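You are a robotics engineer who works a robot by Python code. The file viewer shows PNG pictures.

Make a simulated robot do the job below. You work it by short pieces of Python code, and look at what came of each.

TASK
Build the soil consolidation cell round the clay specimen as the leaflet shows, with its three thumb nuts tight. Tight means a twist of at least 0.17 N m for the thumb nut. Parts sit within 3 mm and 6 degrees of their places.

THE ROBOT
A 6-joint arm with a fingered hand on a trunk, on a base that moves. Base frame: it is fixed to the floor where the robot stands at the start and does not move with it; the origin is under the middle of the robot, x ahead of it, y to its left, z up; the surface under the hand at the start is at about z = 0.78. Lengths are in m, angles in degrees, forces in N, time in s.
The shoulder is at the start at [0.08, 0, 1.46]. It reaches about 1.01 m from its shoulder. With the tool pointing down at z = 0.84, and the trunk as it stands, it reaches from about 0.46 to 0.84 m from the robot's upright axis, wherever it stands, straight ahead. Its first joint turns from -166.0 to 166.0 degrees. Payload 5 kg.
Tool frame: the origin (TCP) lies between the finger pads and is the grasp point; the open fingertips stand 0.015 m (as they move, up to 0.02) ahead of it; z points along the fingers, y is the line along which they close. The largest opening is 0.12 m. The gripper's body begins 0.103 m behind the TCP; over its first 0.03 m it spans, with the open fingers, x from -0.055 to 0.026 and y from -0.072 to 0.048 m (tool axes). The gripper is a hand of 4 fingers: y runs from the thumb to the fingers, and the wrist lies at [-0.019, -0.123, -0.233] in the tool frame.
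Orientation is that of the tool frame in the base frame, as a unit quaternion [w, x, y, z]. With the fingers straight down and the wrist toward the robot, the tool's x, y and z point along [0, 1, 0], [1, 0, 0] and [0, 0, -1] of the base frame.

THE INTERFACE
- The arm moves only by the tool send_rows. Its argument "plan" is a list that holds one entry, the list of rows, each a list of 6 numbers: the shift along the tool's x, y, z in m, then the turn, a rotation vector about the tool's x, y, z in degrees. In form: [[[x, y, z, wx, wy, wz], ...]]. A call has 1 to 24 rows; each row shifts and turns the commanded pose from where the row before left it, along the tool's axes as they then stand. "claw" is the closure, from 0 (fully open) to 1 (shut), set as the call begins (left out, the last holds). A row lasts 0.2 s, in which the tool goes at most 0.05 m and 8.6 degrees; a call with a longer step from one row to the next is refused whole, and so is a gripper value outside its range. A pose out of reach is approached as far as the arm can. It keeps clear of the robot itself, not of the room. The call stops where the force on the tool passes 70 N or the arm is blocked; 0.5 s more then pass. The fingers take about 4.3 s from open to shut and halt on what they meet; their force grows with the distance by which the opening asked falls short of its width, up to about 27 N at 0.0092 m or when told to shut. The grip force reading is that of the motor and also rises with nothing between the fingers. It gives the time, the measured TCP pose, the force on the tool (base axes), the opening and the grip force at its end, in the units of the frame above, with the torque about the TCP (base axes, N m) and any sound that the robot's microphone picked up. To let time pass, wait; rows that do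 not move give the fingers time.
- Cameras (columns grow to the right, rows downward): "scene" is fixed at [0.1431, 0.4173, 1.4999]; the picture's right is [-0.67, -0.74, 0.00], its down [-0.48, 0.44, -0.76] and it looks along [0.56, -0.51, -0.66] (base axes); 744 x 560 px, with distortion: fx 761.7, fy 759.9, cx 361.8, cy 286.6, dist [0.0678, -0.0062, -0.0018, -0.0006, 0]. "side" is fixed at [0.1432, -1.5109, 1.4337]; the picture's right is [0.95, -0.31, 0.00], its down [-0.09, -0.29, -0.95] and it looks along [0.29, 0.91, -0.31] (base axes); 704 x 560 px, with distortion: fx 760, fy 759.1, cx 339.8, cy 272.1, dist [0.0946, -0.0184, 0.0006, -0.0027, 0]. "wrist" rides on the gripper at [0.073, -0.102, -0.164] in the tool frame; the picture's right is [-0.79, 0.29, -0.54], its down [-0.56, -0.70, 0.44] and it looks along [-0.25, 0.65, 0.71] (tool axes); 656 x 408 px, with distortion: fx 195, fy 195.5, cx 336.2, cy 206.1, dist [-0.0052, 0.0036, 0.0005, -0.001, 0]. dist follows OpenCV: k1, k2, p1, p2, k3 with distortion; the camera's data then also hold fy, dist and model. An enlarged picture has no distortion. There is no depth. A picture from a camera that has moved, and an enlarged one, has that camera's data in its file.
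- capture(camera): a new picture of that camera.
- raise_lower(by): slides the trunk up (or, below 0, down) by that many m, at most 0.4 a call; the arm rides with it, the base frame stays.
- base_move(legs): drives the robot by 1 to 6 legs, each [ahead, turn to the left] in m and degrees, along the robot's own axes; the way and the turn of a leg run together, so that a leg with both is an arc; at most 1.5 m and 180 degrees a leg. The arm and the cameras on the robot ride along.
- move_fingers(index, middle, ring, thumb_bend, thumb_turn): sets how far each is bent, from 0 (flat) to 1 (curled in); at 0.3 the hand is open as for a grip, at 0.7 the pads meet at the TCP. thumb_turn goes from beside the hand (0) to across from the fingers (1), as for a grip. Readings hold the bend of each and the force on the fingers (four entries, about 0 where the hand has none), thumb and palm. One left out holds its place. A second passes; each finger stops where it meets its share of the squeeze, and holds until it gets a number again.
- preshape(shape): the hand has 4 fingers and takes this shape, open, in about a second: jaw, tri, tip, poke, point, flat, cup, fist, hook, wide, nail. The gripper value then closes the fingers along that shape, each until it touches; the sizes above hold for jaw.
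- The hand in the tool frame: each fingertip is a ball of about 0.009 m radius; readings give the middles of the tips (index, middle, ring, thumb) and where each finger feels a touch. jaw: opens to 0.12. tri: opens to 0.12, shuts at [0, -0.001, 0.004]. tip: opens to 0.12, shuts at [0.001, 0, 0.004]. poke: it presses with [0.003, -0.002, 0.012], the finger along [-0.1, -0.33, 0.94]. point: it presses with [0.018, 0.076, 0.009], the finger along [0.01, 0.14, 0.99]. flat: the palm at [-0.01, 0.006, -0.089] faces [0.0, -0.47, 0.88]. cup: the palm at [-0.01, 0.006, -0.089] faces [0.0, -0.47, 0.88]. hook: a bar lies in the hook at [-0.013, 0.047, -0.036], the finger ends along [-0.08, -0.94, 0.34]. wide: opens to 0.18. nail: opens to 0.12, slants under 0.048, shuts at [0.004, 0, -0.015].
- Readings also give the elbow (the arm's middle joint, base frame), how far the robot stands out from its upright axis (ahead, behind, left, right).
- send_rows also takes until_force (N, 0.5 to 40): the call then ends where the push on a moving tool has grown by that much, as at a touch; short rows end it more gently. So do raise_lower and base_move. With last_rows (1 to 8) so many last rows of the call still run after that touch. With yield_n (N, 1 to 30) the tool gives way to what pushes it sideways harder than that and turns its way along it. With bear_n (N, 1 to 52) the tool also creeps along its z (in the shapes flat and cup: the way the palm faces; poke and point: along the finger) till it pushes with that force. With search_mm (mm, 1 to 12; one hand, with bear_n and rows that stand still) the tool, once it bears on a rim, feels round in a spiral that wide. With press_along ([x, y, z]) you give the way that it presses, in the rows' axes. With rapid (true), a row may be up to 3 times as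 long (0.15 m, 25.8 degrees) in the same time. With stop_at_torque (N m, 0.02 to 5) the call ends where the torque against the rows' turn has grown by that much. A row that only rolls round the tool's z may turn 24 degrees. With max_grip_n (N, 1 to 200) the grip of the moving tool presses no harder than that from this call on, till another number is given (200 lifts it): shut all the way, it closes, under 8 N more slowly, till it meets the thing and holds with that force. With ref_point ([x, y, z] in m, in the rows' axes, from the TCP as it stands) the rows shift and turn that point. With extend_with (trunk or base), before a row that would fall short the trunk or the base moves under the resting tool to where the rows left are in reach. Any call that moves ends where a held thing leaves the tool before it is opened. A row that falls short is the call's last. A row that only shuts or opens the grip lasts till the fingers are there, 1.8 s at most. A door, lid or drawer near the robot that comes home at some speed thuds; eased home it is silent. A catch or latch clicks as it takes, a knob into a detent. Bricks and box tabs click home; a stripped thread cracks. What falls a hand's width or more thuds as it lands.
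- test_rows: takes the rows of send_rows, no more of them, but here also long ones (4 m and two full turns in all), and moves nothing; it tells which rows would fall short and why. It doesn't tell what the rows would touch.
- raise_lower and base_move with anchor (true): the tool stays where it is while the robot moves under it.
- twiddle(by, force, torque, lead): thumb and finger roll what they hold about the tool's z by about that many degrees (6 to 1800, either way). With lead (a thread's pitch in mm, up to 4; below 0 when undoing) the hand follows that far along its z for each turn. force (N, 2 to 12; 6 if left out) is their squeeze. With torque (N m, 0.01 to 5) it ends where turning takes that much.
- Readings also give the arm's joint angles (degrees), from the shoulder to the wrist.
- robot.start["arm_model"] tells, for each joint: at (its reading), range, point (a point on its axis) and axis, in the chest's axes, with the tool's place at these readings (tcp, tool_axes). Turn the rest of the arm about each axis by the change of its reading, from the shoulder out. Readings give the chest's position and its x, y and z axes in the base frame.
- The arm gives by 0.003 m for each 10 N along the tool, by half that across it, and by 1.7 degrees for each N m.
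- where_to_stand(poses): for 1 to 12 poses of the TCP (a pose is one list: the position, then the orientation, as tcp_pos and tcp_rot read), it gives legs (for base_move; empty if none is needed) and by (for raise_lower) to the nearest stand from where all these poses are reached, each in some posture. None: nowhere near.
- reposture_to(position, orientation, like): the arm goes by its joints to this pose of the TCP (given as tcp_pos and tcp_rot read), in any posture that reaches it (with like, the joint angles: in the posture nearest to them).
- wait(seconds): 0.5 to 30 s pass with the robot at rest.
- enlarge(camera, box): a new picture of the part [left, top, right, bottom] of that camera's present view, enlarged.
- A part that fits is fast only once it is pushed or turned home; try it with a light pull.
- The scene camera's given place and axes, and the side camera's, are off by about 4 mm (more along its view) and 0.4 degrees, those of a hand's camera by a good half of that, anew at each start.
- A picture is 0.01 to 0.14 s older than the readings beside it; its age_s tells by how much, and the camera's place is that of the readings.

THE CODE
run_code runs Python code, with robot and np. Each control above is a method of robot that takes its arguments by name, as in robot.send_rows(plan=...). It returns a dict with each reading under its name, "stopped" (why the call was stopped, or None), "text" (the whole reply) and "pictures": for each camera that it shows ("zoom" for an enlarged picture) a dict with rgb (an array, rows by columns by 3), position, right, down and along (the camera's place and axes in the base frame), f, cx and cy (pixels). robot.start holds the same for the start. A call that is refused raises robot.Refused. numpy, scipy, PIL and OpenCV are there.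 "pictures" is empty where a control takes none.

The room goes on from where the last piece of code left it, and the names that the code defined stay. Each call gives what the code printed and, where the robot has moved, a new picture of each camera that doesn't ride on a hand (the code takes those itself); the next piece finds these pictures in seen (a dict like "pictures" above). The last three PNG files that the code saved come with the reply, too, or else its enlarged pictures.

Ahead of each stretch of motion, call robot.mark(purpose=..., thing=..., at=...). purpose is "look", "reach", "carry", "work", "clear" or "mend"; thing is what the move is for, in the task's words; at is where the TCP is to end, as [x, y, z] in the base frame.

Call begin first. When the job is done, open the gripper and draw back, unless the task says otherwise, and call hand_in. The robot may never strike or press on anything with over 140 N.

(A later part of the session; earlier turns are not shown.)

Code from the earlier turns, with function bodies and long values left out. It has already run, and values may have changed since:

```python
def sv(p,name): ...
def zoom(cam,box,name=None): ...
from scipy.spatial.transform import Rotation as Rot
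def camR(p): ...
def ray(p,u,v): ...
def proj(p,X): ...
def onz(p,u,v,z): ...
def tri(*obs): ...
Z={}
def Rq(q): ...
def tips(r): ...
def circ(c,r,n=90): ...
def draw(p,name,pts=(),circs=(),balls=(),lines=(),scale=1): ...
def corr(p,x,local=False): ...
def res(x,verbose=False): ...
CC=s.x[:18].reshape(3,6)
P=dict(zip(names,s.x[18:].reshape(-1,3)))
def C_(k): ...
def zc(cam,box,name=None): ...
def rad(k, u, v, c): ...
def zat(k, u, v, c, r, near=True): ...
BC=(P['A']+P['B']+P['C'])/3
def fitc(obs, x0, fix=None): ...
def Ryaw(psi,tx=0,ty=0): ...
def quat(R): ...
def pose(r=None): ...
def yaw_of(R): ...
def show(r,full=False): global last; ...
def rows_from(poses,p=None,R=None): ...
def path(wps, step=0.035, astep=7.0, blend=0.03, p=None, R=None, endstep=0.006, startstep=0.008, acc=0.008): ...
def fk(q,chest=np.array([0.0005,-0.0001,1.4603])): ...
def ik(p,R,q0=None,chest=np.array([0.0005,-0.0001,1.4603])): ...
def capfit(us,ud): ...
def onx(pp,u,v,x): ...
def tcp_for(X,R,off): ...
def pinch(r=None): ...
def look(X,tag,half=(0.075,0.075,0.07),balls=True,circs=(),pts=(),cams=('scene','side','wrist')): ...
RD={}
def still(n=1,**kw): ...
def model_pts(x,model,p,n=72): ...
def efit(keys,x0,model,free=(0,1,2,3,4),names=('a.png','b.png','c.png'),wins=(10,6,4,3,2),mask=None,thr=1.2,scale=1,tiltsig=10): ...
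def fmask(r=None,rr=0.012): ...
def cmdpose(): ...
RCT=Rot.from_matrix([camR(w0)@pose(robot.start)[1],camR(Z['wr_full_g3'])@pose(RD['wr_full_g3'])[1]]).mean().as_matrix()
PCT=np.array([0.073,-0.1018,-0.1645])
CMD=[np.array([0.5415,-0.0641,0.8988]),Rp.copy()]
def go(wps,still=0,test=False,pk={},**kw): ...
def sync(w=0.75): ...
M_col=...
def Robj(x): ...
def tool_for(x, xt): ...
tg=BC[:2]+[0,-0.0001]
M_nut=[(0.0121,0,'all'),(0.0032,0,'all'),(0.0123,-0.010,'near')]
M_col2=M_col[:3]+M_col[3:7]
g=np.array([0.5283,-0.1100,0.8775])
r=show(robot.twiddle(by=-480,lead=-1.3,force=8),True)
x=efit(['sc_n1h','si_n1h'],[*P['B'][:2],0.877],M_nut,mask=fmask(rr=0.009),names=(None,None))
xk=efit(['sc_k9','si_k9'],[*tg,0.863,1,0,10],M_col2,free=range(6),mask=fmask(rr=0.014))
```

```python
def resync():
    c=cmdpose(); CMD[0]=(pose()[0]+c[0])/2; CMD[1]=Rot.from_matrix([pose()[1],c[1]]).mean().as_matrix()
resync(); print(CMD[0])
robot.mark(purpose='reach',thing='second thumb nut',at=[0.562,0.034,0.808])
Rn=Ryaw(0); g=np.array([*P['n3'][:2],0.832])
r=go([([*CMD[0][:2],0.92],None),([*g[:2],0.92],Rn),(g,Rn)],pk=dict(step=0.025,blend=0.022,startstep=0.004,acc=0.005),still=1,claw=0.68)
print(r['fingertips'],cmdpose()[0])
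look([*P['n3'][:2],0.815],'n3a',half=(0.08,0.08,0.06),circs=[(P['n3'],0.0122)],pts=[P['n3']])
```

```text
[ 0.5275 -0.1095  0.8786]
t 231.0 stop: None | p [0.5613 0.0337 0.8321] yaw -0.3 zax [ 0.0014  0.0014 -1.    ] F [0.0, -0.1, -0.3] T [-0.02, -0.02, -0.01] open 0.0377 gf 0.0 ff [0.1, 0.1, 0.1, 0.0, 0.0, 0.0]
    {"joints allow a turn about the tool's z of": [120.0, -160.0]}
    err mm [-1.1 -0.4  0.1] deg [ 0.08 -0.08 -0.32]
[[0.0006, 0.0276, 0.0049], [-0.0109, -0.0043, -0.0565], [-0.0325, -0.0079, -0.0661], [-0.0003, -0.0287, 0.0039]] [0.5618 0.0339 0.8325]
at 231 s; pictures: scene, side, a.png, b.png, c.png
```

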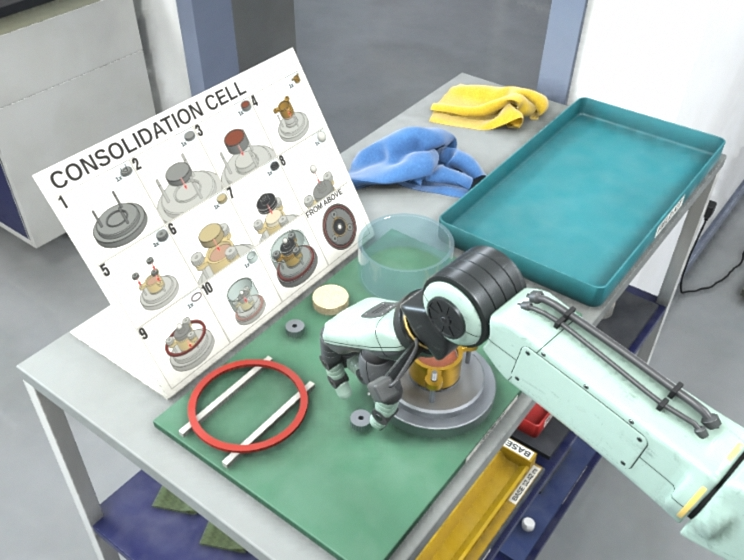

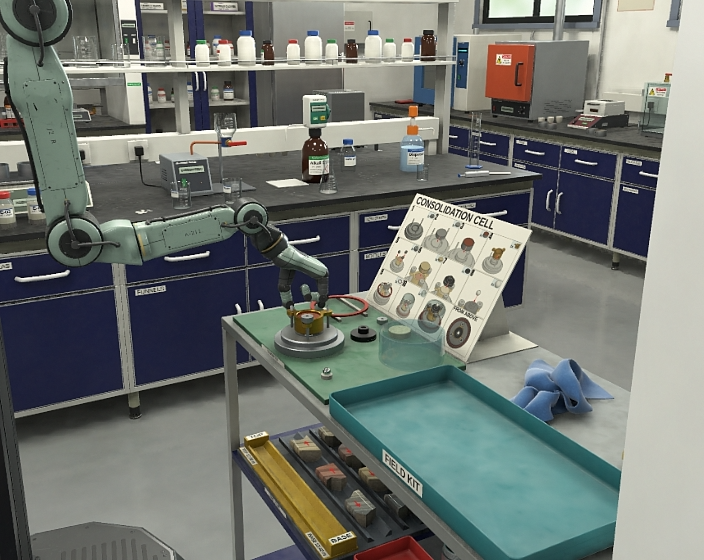

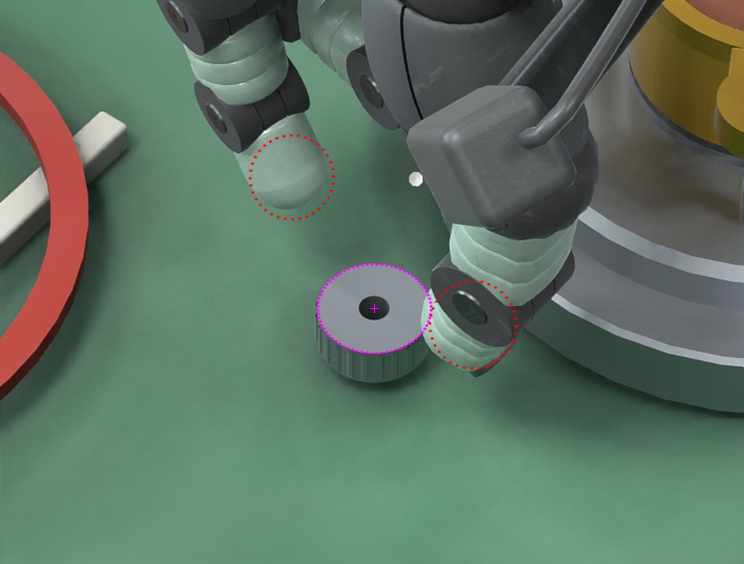

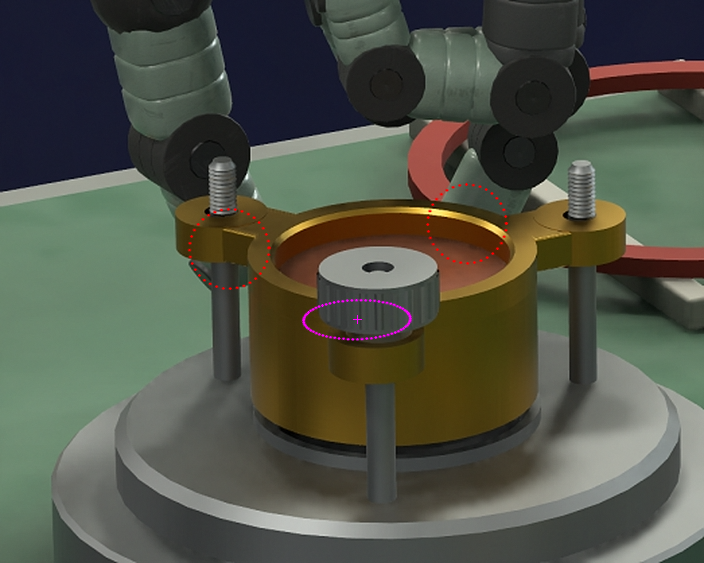

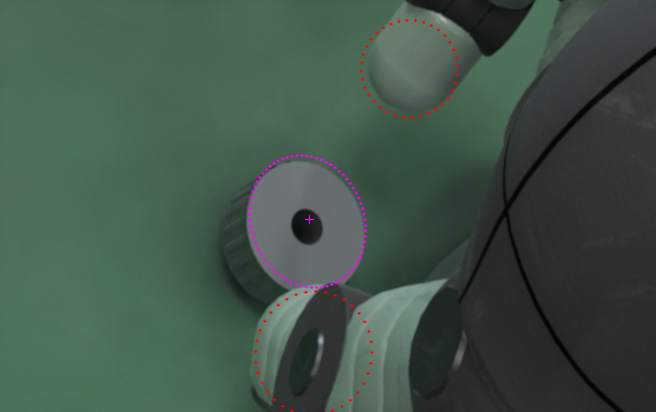

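```python
g=np.array([*P['n3'][:2],0.8075])+[0,-0.0003,0]
r=go([(g,Rn)],pk=dict(step=0.006,startstep=0.004,endstep=0.001,acc=0.001),until_force=4)
assert pose()[0][2]<0.8115
r=still(2,claw=0.9,max_grip_n=8); print(r['fingertips'])
assert 0.018<r['opening']<0.026
robot.mark(purpose='carry',thing='second thumb nut',at=[0.515,-0.033,0.881])
Rh=Ryaw(42); h=np.array([*P['C'][:2],0.8935])-Rh@[0.0005,-0.0006,0]
r=go([([*CMD[0][:2],0.915],None),([*h[:2],0.915],Rh),(h,Rh)],pk=dict(step=0.022,blend=0.03,startstep=0.003,acc=0.004,endstep=0.003),still=2)
look([*P['C'][:2],0.882],'n3c',half=(0.06,0.06,0.05))
x=efit(['sc_n3c','si_n3c'],[*P['C'][:2],0.893],M_nut,mask=fmask(rr=0.009)); print(x[:3]-P['C'],CMD[1].T@(x[:3]-CMD[0]))
```

```text
t 232.9 stop: None | p [0.5623 0.0338 0.8087] yaw -0.3 zax [ 0.0014 -0.0014 -1.    ] F [0.4, 0.5, -0.4] T [-0.06, -0.02, 0.02] open 0.0377 gf 0.0 ff [0.0, 0.0, 0.0, 0.0, 0.0, 0.0]
    {"joints allow a turn about the tool's z of": [160.0, -170.0]}
    err mm [-0.1 -0.   1.2] deg [-0.08 -0.08 -0.32]
t 234.4 stop: None | p [0.5622 0.0338 0.8082] yaw -0.3 zax [ 0.0028 -0.     -1.    ] F [0.0, 0.2, 0.3] T [-0.03, 0.04, -0.01] open 0.0213 gf 8.6 ff [7.3, 0.0, 0.1, 0.1, 7.3, 0.1]
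    {'mean force': [0.06, 0.14, 0.27], 'touch': [[0.0011, 0.0116, 0.0044], None, None, [0.0013, -0.0114, 0.0027]], "joints allow a turn about the tool's z of": [160.0, -170.0]}
[[0.0008, 0.0192, 0.0053], [-0.0106, -0.0043, -0.0644], [-0.0328, -0.0086, -0.0729], [-0.0005, -0.0194, 0.003]]
t 238.1 stop: None | p [ 0.5153 -0.0326  0.8943] yaw 41.8 zax [-0.0063  0.0006 -1.    ] F [-0.3, 0.5, -0.6] T [0.03, 0.01, 0.0] open 0.0196 gf 8.0 ff [7.2, 0.0, 0.0, 0.0, 7.3, 0.0]
    {'mean force': [0.1, -0.04, -0.49], 'touch': [[0.0007, 0.0115, 0.0048], None, None, [0.0006, -0.0123, 0.004]], "joints allow a turn about the tool's z of": [140.0, -50.0]}
    err mm [-0.4  0.4  0.8] deg [ 0.04  0.36 -0.16]
fit [ 0.5167 -0.0326  0.8931] tilt [-0.18 -0.76  0.  ] n [52, 40] med res 0.25
[0.0017 0.0004 0.0185] [-0.0003  0.001   0.0004]
at 238 s; pictures: scene, side, c.png, a.png, b.png
```

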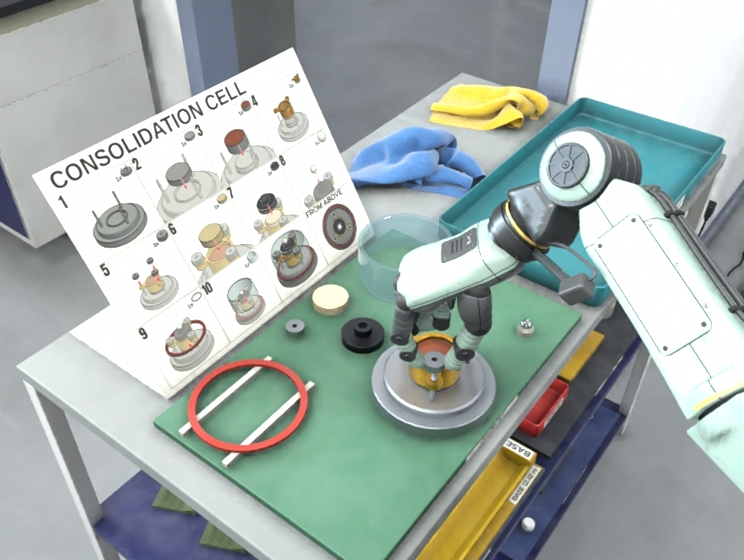

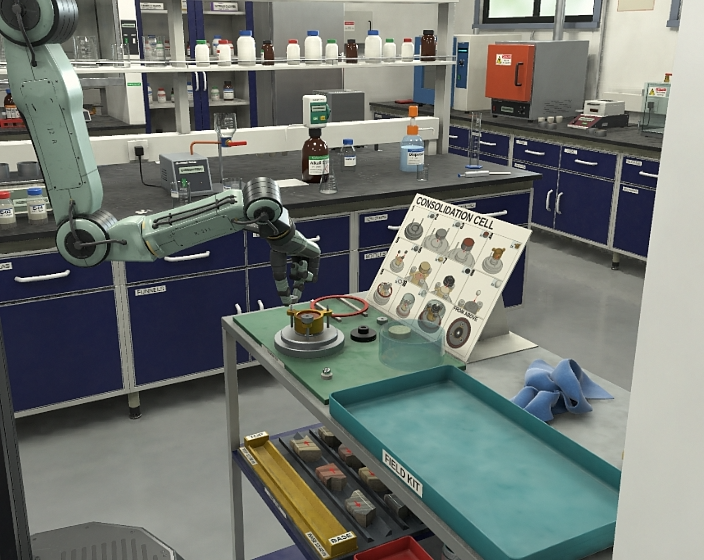

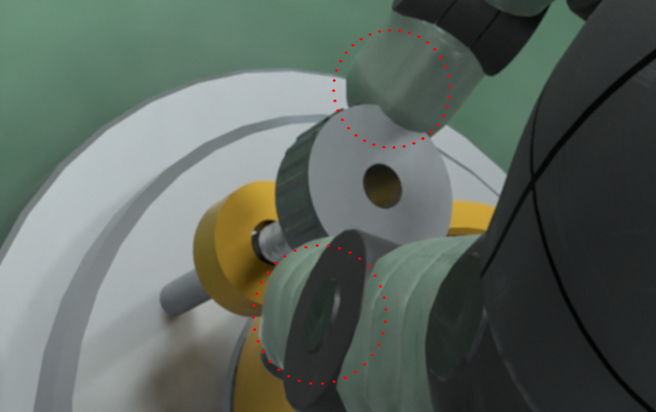

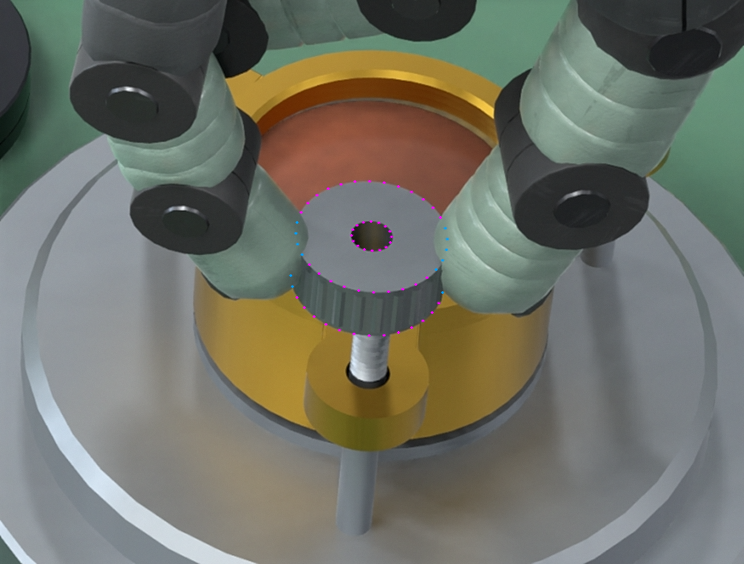

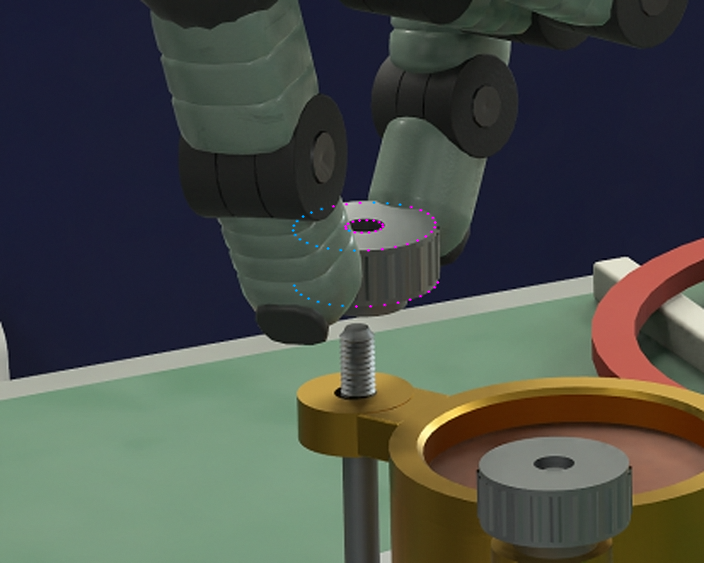

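```python
INS=dict(step=0.0012,startstep=0.0015,endstep=0.001,acc=0.001,blend=0.001)
d=np.r_[P['C'][:2]-x[:2],0]
r=go([(CMD[0]+d+[0,0,-0.0015],None),(CMD[0]+d+[0,0,-0.017],None)],pk=INS,until_force=3)
look([*P['C'][:2],0.880],'n3d',half=(0.06,0.06,0.05))
x=efit(['sc_n3d','si_n3d'],[*P['C'][:2],pose()[0][2]-0.001],M_nut,mask=fmask(rr=0.009)); print(x[:3]-P['C'])
if x[2]<0.8815 and np.linalg.norm(x[:2]-P['C'][:2])<0.0008:
    robot.mark(purpose='work',thing='second thumb nut',at=[0.515,-0.033,0.877])
    r=show(robot.twiddle(by=800,lead=1.3,torque=0.05,force=6),True)
    look([*P['C'][:2],0.878],'n3e',half=(0.06,0.06,0.05))
    x=efit(['sc_n3e','si_n3e'],[*P['C'][:2],0.8775],M_nut,mask=fmask(rr=0.009)); print(x[:3]-P['C'])
```

```text
t 241.7 stop: stopped in row 15: the force on the tool changed by as much as was asked; the commanded pose now lies on the row's line, as far along as the tool got | p [ 0.5138 -0.0348  0.8815] yaw 41.8 zax [-0.0055  0.0024 -1.    ] F [0.0, 0.1, 0.4] T [0.0, -0.03, 0.0] open 0.0196 gf 7.8 ff [7.2, 0.1, 0.0, 0.0, 7.3, 0.0]
    {'touch': [[0.0014, 0.0128, 0.0051], None, None, [0.0006, -0.0114, 0.0029]], "joints allow a turn about the tool's z of": [140.0, -50.0], 'stopped in row 15': "the force on the tool changed by as much as was asked; the commanded pose now lies on the row's line, as far along as the tool got"}
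    err mm [-0.2 -1.4  5. ] deg [ 0.14  0.31 -0.16]
fit [ 0.5148 -0.0326  0.8806] tilt [-0.6  -0.83  0.  ] n [54, 41] med res 0.26
[-0.0001  0.0004  0.006 ]
clock: 281.6
tcp_pos: [0.5148, -0.0328, 0.8775]
tcp_rot: [-0.003, 0.408, 0.913, -0.001]
wrist_force: [0.7, -0.3, 0.8]
ft_torque: [-0.01, -0.01, -0.02]
opening: 0.0254
gripper_force: 0.0
shape: tip
bend: [0.61, 0.96, 0.98, 0.64, 1.0]
finger forces: [0.0, 0.0, 0.0, 0.0, 0.0, 0.1]
fingertips: [[0.0081, 0.0218, 0.0042], [-0.0112, -0.0032, -0.0613], [-0.0332, -0.0084, -0.0701], [-0.0063, -0.0224, 0.0044]]
joint angles: [20.1, 0.6, 0.0, 105.7, 32.1, -87.6, -57.9]
elbow: [0.1217, -0.0156, 1.0531]
trunk travel left (down, up): [-0.739, 0.101]
robot x, y, heading: [-0.0004, 0.001, -0.2]
stands out: [0.583, 0.296, 0.338, 0.338]
chest position: [0.0004, 0.0, 1.4603]
chest axes: [[1.0, 0.0, 0.0], [0.0, 1.0, 0.0], [0.0, 0.0, 1.0]]
fingers rolled: 804.0
strokes: 20
fit [ 0.5148 -0.0327  0.8775] tilt [-0.15 -1.18  0.  ] n [62, 43] med res 0.27
[-0.0001  0.0003  0.0029]
at 282 s; pictures: scene, side, c.png, a.png, b.png
```

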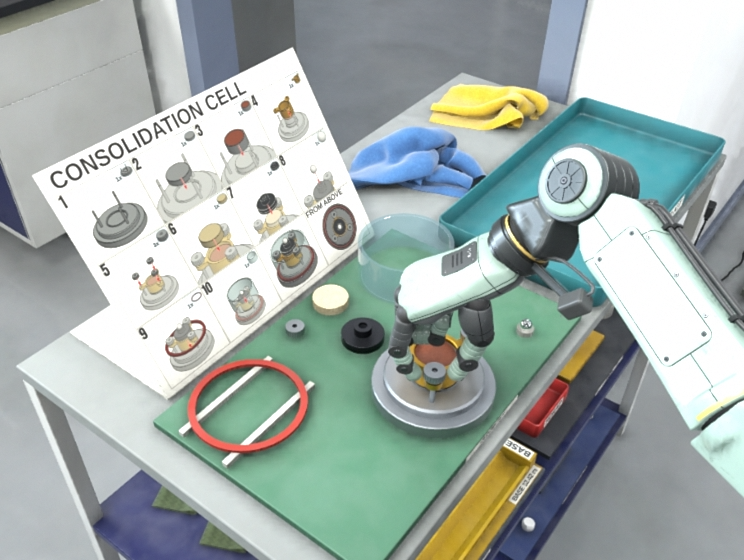

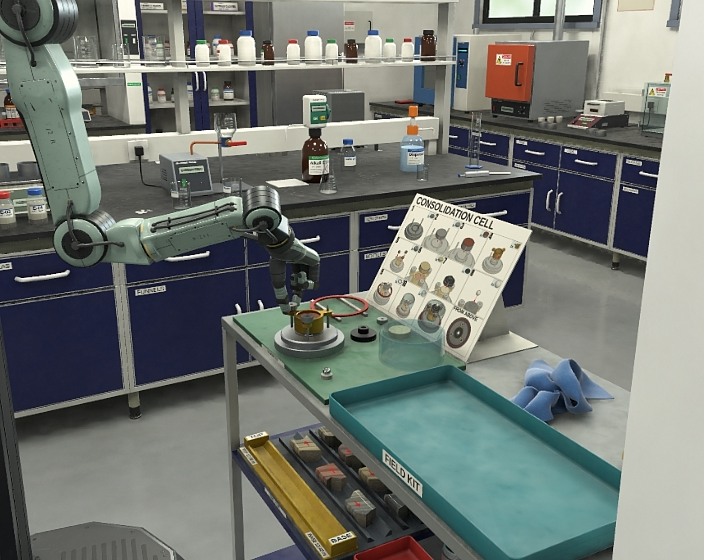

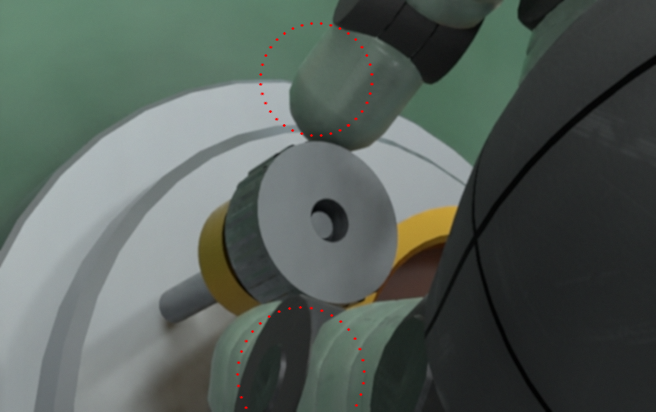

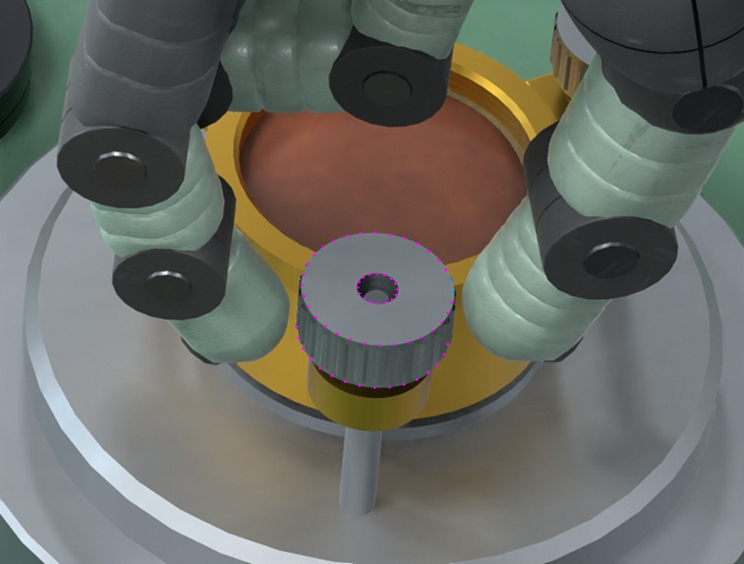

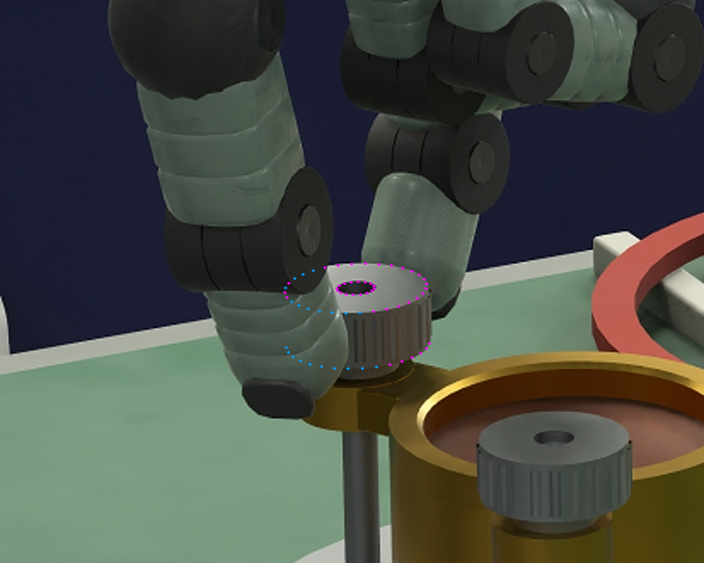

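```python
r=show(robot.twiddle(by=270,lead=1.3,torque=0.05,force=6)); print(r['text'][-200:])
look([*P['C'][:2],0.878],'n3f',half=(0.06,0.06,0.05),cams=('scene','side'))
x=efit(['sc_n3f','si_n3f'],[*P['C'][:2],0.8765],M_nut,mask=fmask(rr=0.009),names=(None,None)); print(x[:3]-P['C'])
look([*BC[:2],0.852],'k10',half=(0.07,0.075,0.07))
xk=efit(['sc_k10','si_k10'],[*tg,0.863,0,0,10],M_col[:5],free=range(6),mask=fmask(rr=0.014),wins=(5,3,2))
```

```text
t 298.5 stop: the twist at the wrist rose to the torque asked for | p [ 0.5141 -0.0349  0.8772] yaw 41.8 zax [-0.0063  0.0006 -1.    ] F [0.2, 0.4, 0.3] T [0.05, 0.0, -0.03] open 0.0262 gf 0.1 ff [0.0, 0.0, 0.0, 0.1, 0.0, 0.0]
    {'mean force': [-0.31, -0.41, 0.0], 'fingers rolled': 265.0, 'strokes': 7}

chest position: [0.0005, -0.0001, 1.4603]
chest axes: [[1.0, 0.0, 0.0], [0.0, 1.0, 0.0], [0.0, 0.0, 1.0]]
fingers rolled: 265.0
strokes: 7
stopped: the twist at the wrist rose to the torque asked for
fit [ 0.5147 -0.0327  0.8766] tilt [-0.21 -1.4   0.  ] n [64, 41] med res 0.30
[-0.0002  0.0003  0.002 ]
fit [ 0.5436 -0.0669  0.8627] tilt [ 0.15 -0.2   9.66] n [119, 198] med res 0.40
at 299 s; pictures: scene, side, c.png, a.png, b.png
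```

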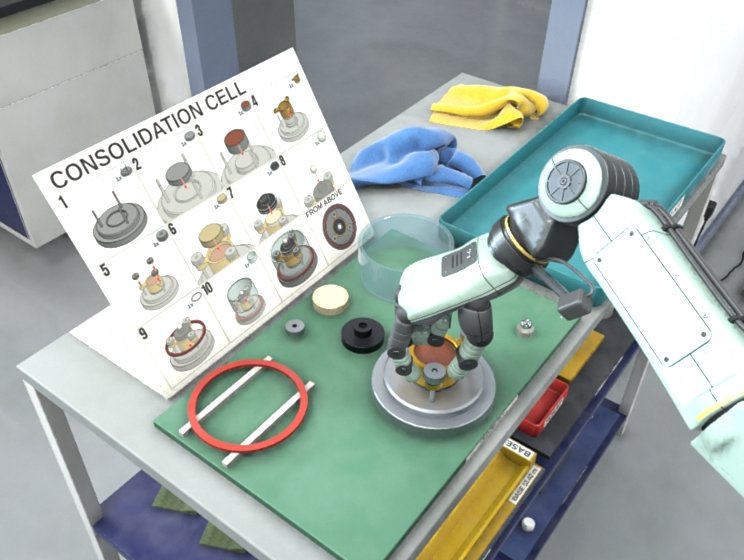

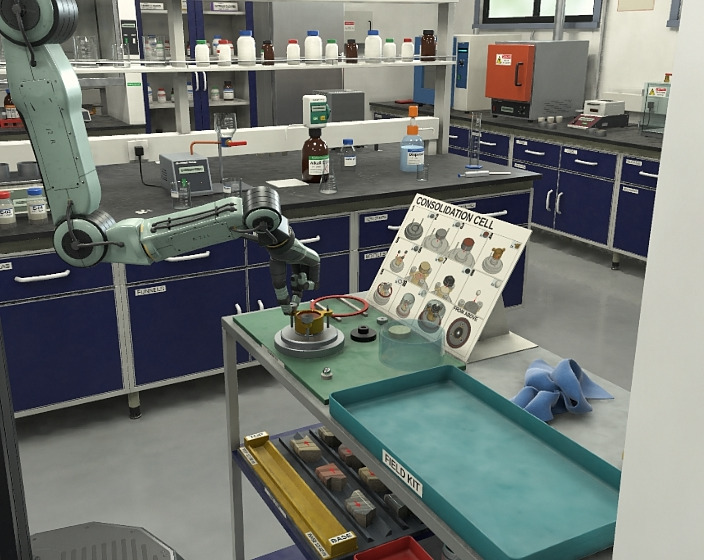

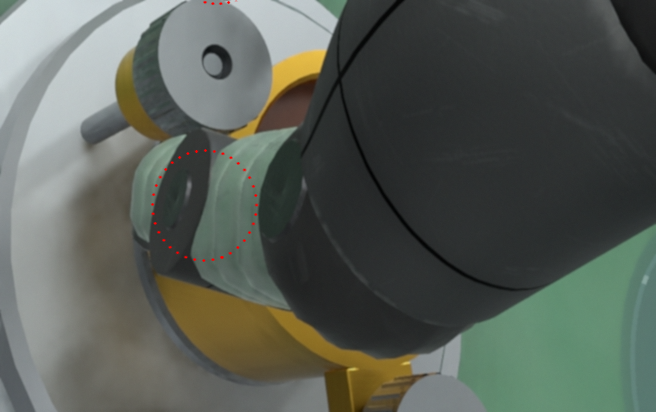

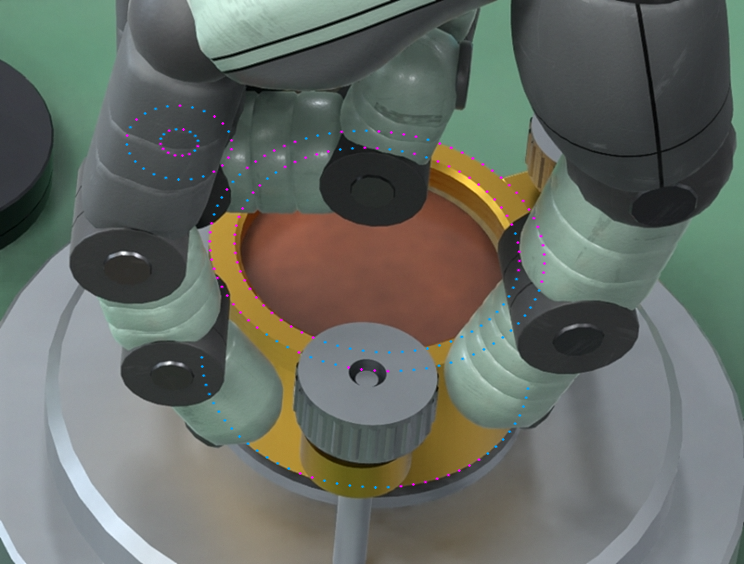

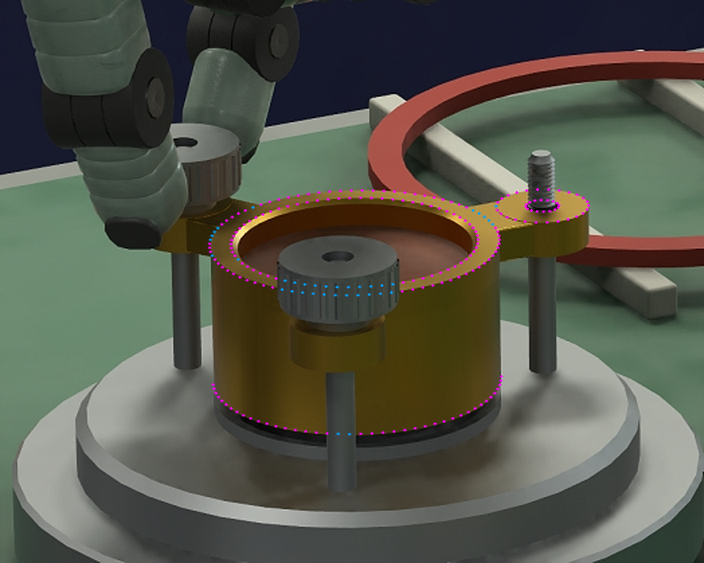

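```python
resync(); print(CMD[0])
robot.mark(purpose='reach',thing='third thumb nut',at=[0.734,-0.006,0.808])
Rn=Ryaw(-25); g=np.array([*P['n2'][:2],0.832])
r=go([([*CMD[0][:2],0.92],None),([*g[:2],0.92],Rn),(g,Rn)],pk=dict(step=0.027,blend=0.025,startstep=0.003,acc=0.005),still=1,claw=0.68)
print(r['fingertips'],cmdpose()[0])
look([*P['n2'][:2],0.815],'n2a',half=(0.08,0.08,0.06),circs=[(P['n2'],0.0122)],pts=[P['n2']])
```

```text
[ 0.5138 -0.0341  0.877 ]
t 302.7 stop: None | p [ 0.7353 -0.0047  0.8337] yaw -24.7 zax [ 0.0016 -0.0061 -1.    ] F [-0.4, 0.5, 0.0] T [0.01, 0.01, 0.01] open 0.034 gf 0.1 ff [0.0, 0.0, 0.0, 0.0, 0.1, 0.1]
    {"joints allow a turn about the tool's z of": [60.0, -90.0]}
    err mm [1.2 0.8 1.7] deg [-0.35 -0.09  0.35]
[[0.0011, 0.0282, 0.0055], [-0.0111, -0.0051, -0.0564], [-0.0334, -0.0082, -0.0644], [0.0004, -0.0294, 0.0043]] [ 0.7358 -0.006   0.8334]
at 303 s; pictures: scene, side, a.png, b.png, c.png
```

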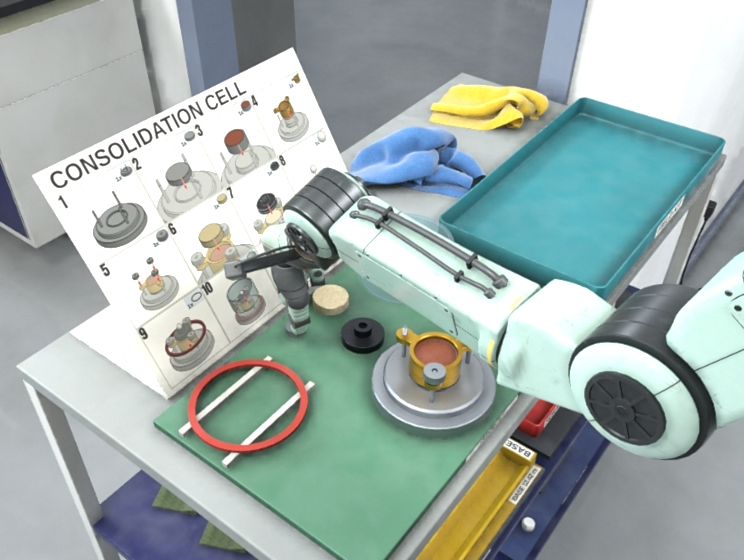

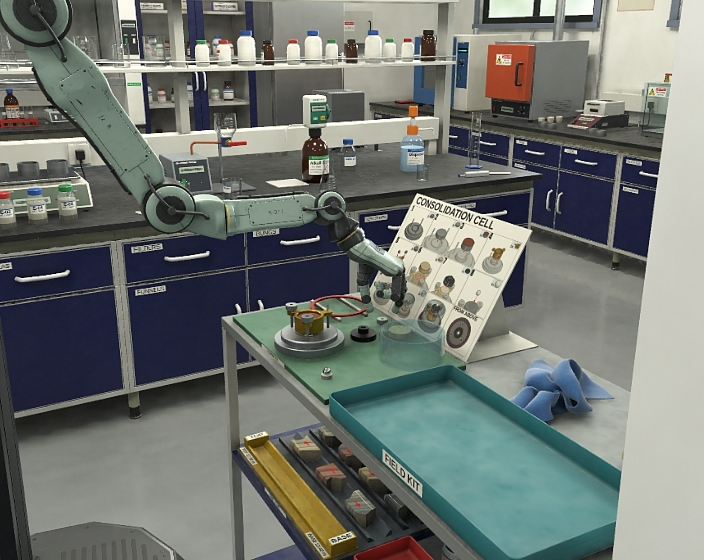

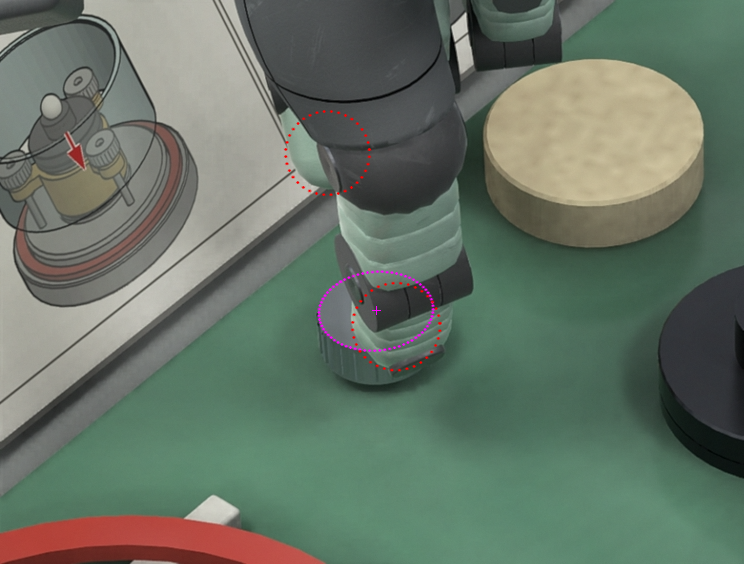

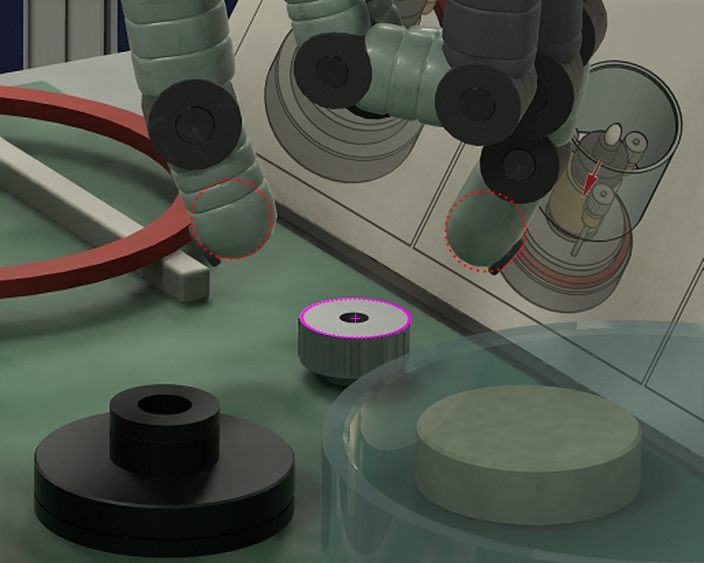

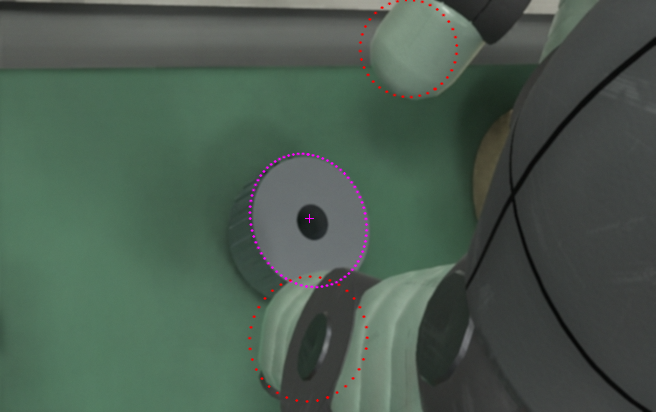

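```python
def toolcam(k):
    q=dict(Z[k]); q['position']=PCT.copy(); q['right'],q['down'],q['along']=RCT; return corr(q,CC[2])
allp=[];allR=[]
for k in RD:
    if k.startswith('wr_full'):
        p_,R_=pose(RD[k]); allp.append(R_.T@(Z[k]['position']-p_)); allR.append(camR(Z[k])@R_)
PCT=np.mean(allp,0); RCT=Rot.from_matrix(allR).mean().as_matrix(); print(PCT,np.std(allp,0))
for k,u,v,z in [('wr_n1a',300.5,225.5,0.025),('wr_n3a',307,226.5,0.0253),('wr_n2a',312,222,0.0263),('wr_n1b',315,213.5,0.0018)]: print(k,onz(toolcam(k),u,v,z))
sync(0.8)
g=np.array([*P['n2'][:2],0.8078])
r=go([(g+[0,0,0.015],Rn),(g,Rn)],pk=dict(step=0.006,startstep=0.004,endstep=0.001,acc=0.001),until_force=4)
assert pose()[0][2]<0.8115
r=still(2,claw=0.9,max_grip_n=8); print(r['fingertips'])
assert 0.017<r['opening']<0.026
robot.mark(purpose='carry',thing='third thumb nut',at=[0.588,-0.060,0.881])
Rh=Ryaw(-76); h=np.array([*P['A'][:2],0.8935])
r=go([([*CMD[0][:2],0.915],None),([*h[:2],0.915],Rh),(h,Rh)],pk=dict(step=0.022,blend=0.04,startstep=0.003,acc=0.004,endstep=0.003),still=2)
look([*P['A'][:2],0.882],'n2c',half=(0.06,0.06,0.05))
x=efit(['sc_n2c','si_n2c'],[*P['A'][:2],0.893],M_nut,mask=fmask(rr=0.009)); print(x[:3]-P['A'],CMD[1].T@(x[:3]-CMD[0]))
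```

```text
[ 0.073  -0.1016 -0.1645] [0.0008 0.001  0.0009]
wr_n1a [-0.0001 -0.0009  0.025 ]
wr_n3a [-0.0001 -0.0004  0.0253]
wr_n2a [-0.0011 -0.0018  0.0263]
wr_n1b [-0.0004  0.0001  0.0018]
t 304.6 stop: None | p [ 0.7344 -0.0056  0.8091] yaw -24.7 zax [ 0.0016 -0.0061 -1.    ] F [-1.2, 0.0, 0.6] T [0.01, -0.01, 0.02] open 0.034 gf 0.0 ff [0.5, 0.1, 0.0, 0.1, 0.0, 0.0]
    {'touch': [[0.0044, 0.0299, 0.0157], None, None, None], "joints allow a turn about the tool's z of": [50.0, -80.0]}
    err mm [ 0.3 -0.1  1.3] deg [-0.35 -0.09  0.35]
t 306.1 stop: None | p [ 0.7341 -0.0057  0.8087] yaw -24.7 zax [ 0.0016 -0.0061 -1.    ] F [0.5, -1.1, 0.5] T [-0.01, 0.03, -0.03] open 0.0203 gf 8.1 ff [7.7, 0.1, 0.1, 0.0, 7.3, 0.0]
    {'mean force': [0.14, -0.29, 0.23], 'touch': [[0.0007, 0.0122, 0.0056], None, None, [0.0009, -0.0128, 0.0033]], "joints allow a turn about the tool's z of": [50.0, -80.0]}
[[0.0028, 0.0165, 0.0057], [-0.0108, -0.0039, -0.0644], [-0.0339, -0.008, -0.0738], [-0.0006, -0.0208, 0.0024]]
t 310.2 stop: None | p [ 0.5876 -0.0591  0.8927] yaw -75.6 zax [-0.0017 -0.0022 -1.    ] F [0.3, -0.5, -0.3] T [-0.02, 0.0, -0.01] open 0.0203 gf 8.0 ff [7.3, 0.1, 0.0, 0.1, 7.3, 0.1]
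    {'mean force': [-0.02, 0.12, -0.76], 'touch': [[0.0017, 0.0107, 0.0054], None, None, [0.0019, -0.013, 0.0028]], "joints allow a turn about the tool's z of": [30.0, -180.0]}
    err mm [-0.3  0.5 -0.8] deg [-0.13  0.1   0.36]
fit [ 0.5885 -0.0582  0.8916] tilt [-0.36 -2.23  0.  ] n [40, 42] med res 0.25
[0.0006 0.0014 0.0169] [ 0.0009 -0.0012  0.0019]
at 310 s; pictures: scene, side, c.png, a.png, b.png
```

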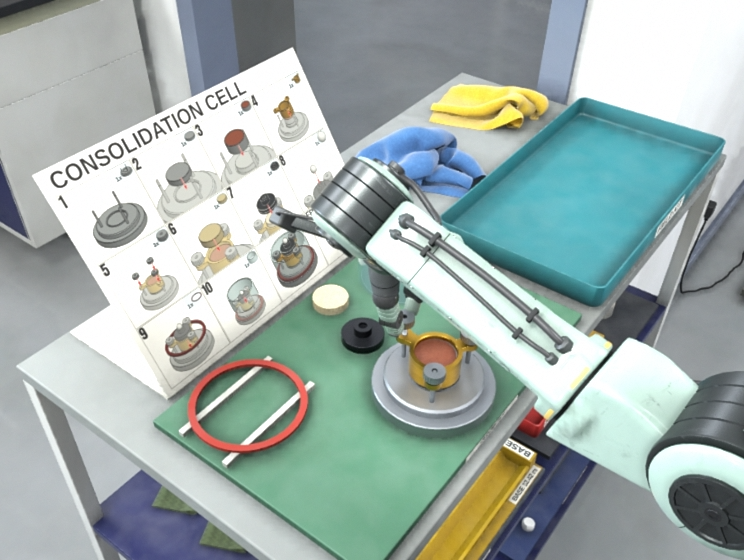

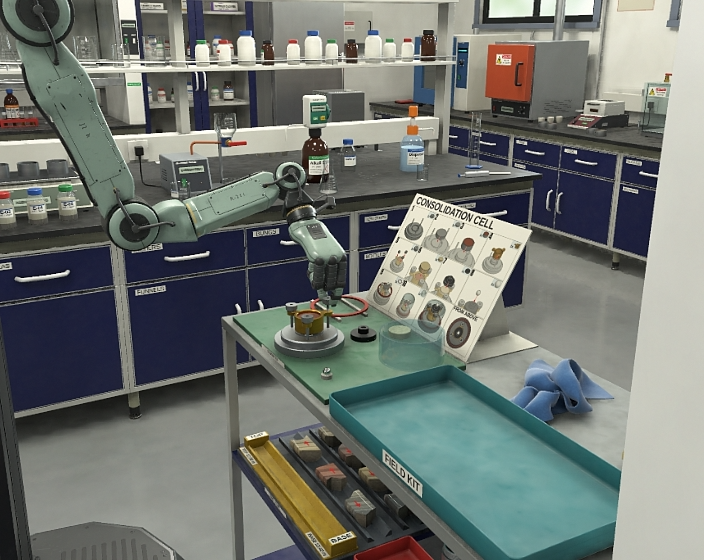

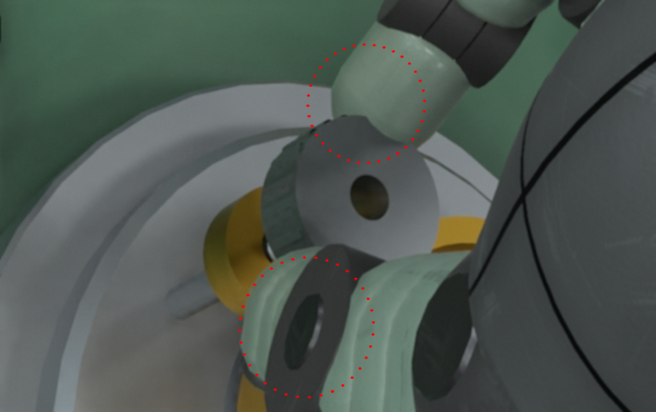

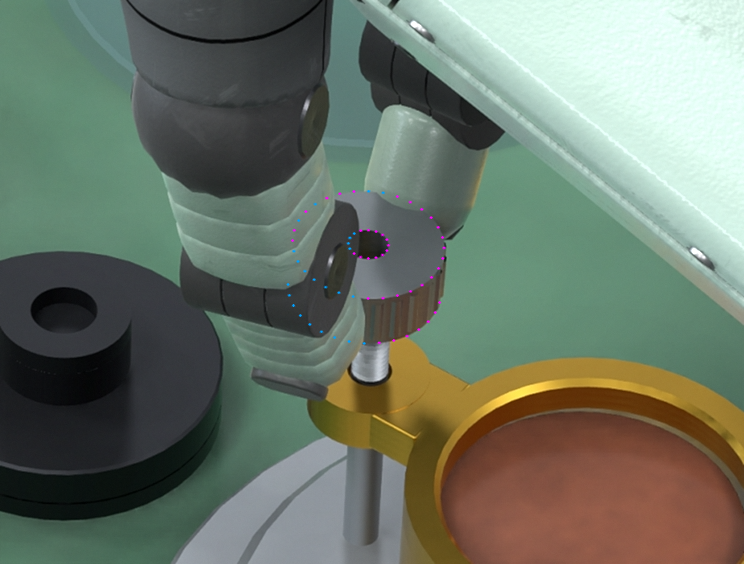

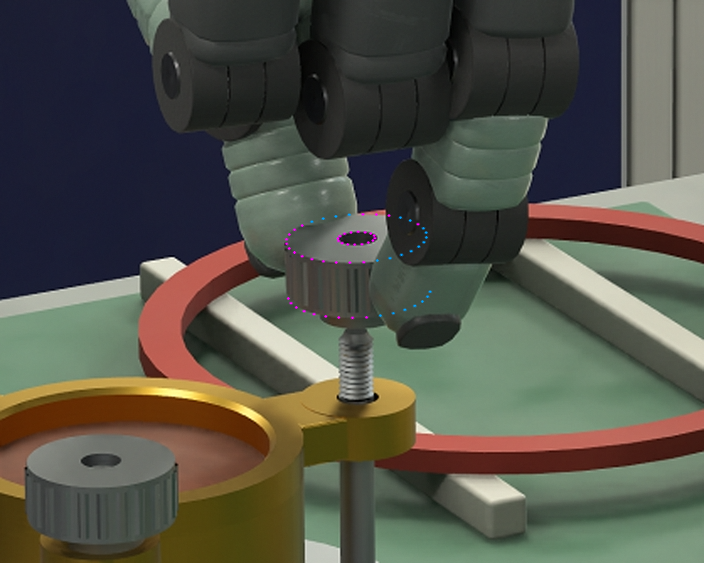

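```python
d=np.r_[P['A'][:2]-x[:2],0]+[-0.0003,0,0]
r=go([(CMD[0]+d+[0,0,-0.001],None),(CMD[0]+d+[0,0,-0.015],None)],pk=INS,until_force=3)
look([*P['A'][:2],0.880],'n2d',half=(0.06,0.06,0.05))
x=efit(['sc_n2d','si_n2d'],[*P['A'][:2],pose()[0][2]-0.001],M_nut,mask=fmask(rr=0.009)); print(x[:3]-P['A'])
if x[2]<0.8815 and np.linalg.norm(x[:2]-P['A'][:2])<0.0008:
    robot.mark(purpose='work',thing='third thumb nut',at=[0.588,-0.060,0.877])
    r=show(robot.twiddle(by=1100,lead=1.3,torque=0.05,force=6)); print(r['text'][-150:])
    look([*P['A'][:2],0.878],'n2e',half=(0.06,0.06,0.05))
    x=efit(['sc_n2e','si_n2e'],[*P['A'][:2],0.877],M_nut,mask=fmask(rr=0.009)); print(x[:3]-P['A'])
```

```text
t 313.4 stop: stopped in row 13: the force on the tool changed by as much as was asked; the commanded pose now lies on the row's line, as far along as the tool got | p [ 0.5862 -0.0597  0.8819] yaw -75.6 zax [ 0.0003 -0.002  -1.    ] F [-0.4, -0.2, 0.7] T [-0.05, 0.01, 0.01] open 0.0192 gf 8.1 ff [6.9, 0.1, 0.1, 0.0, 7.4, 0.0]
    {'touch': [[0.0011, 0.012, 0.005], None, None, [0.0024, -0.0124, 0.0031]], "joints allow a turn about the tool's z of": [40.0, -190.0], 'stopped in row 13': "the force on the tool changed by as much as was asked; the commanded pose now lies on the row's line, as far along as the tool got"}
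    err mm [-0.8  1.3  3.4] deg [-0.11 -0.01  0.36]
fit [ 0.5877 -0.0594  0.8807] tilt [-0.24 -1.08  0.  ] n [37, 41] med res 0.22
[-0.0002  0.0002  0.0061]
t 361.1 stop: the twist at the wrist rose to the torque asked for | p [ 0.5865 -0.06    0.8767] yaw -76.0 zax [ 0.0025 -0.0037 -1.    ] F [-0.1, 0.1, -0.6] T [0.04, 0.01, 0.02] open 0.0282 gf 0.0 ff [0.0, 0.1, 0.2, 0.1, 0.1, 0.1]
    {'fingers rolled': 1086.0, 'strokes': 24}
0, 0.0, 0.0001], [0.0, 1.0, 0.0], [-0.0001, 0.0, 1.0]]
fingers rolled: 1086.0
strokes: 24
stopped: the twist at the wrist rose to the torque asked for
fit [ 0.5878 -0.0595  0.8767] tilt [ 0.14 -0.59  0.  ] n [46, 55] med res 0.25
[-0.0002  0.0001  0.002 ]
at 361 s; pictures: scene, side, c.png, a.png, b.png
```

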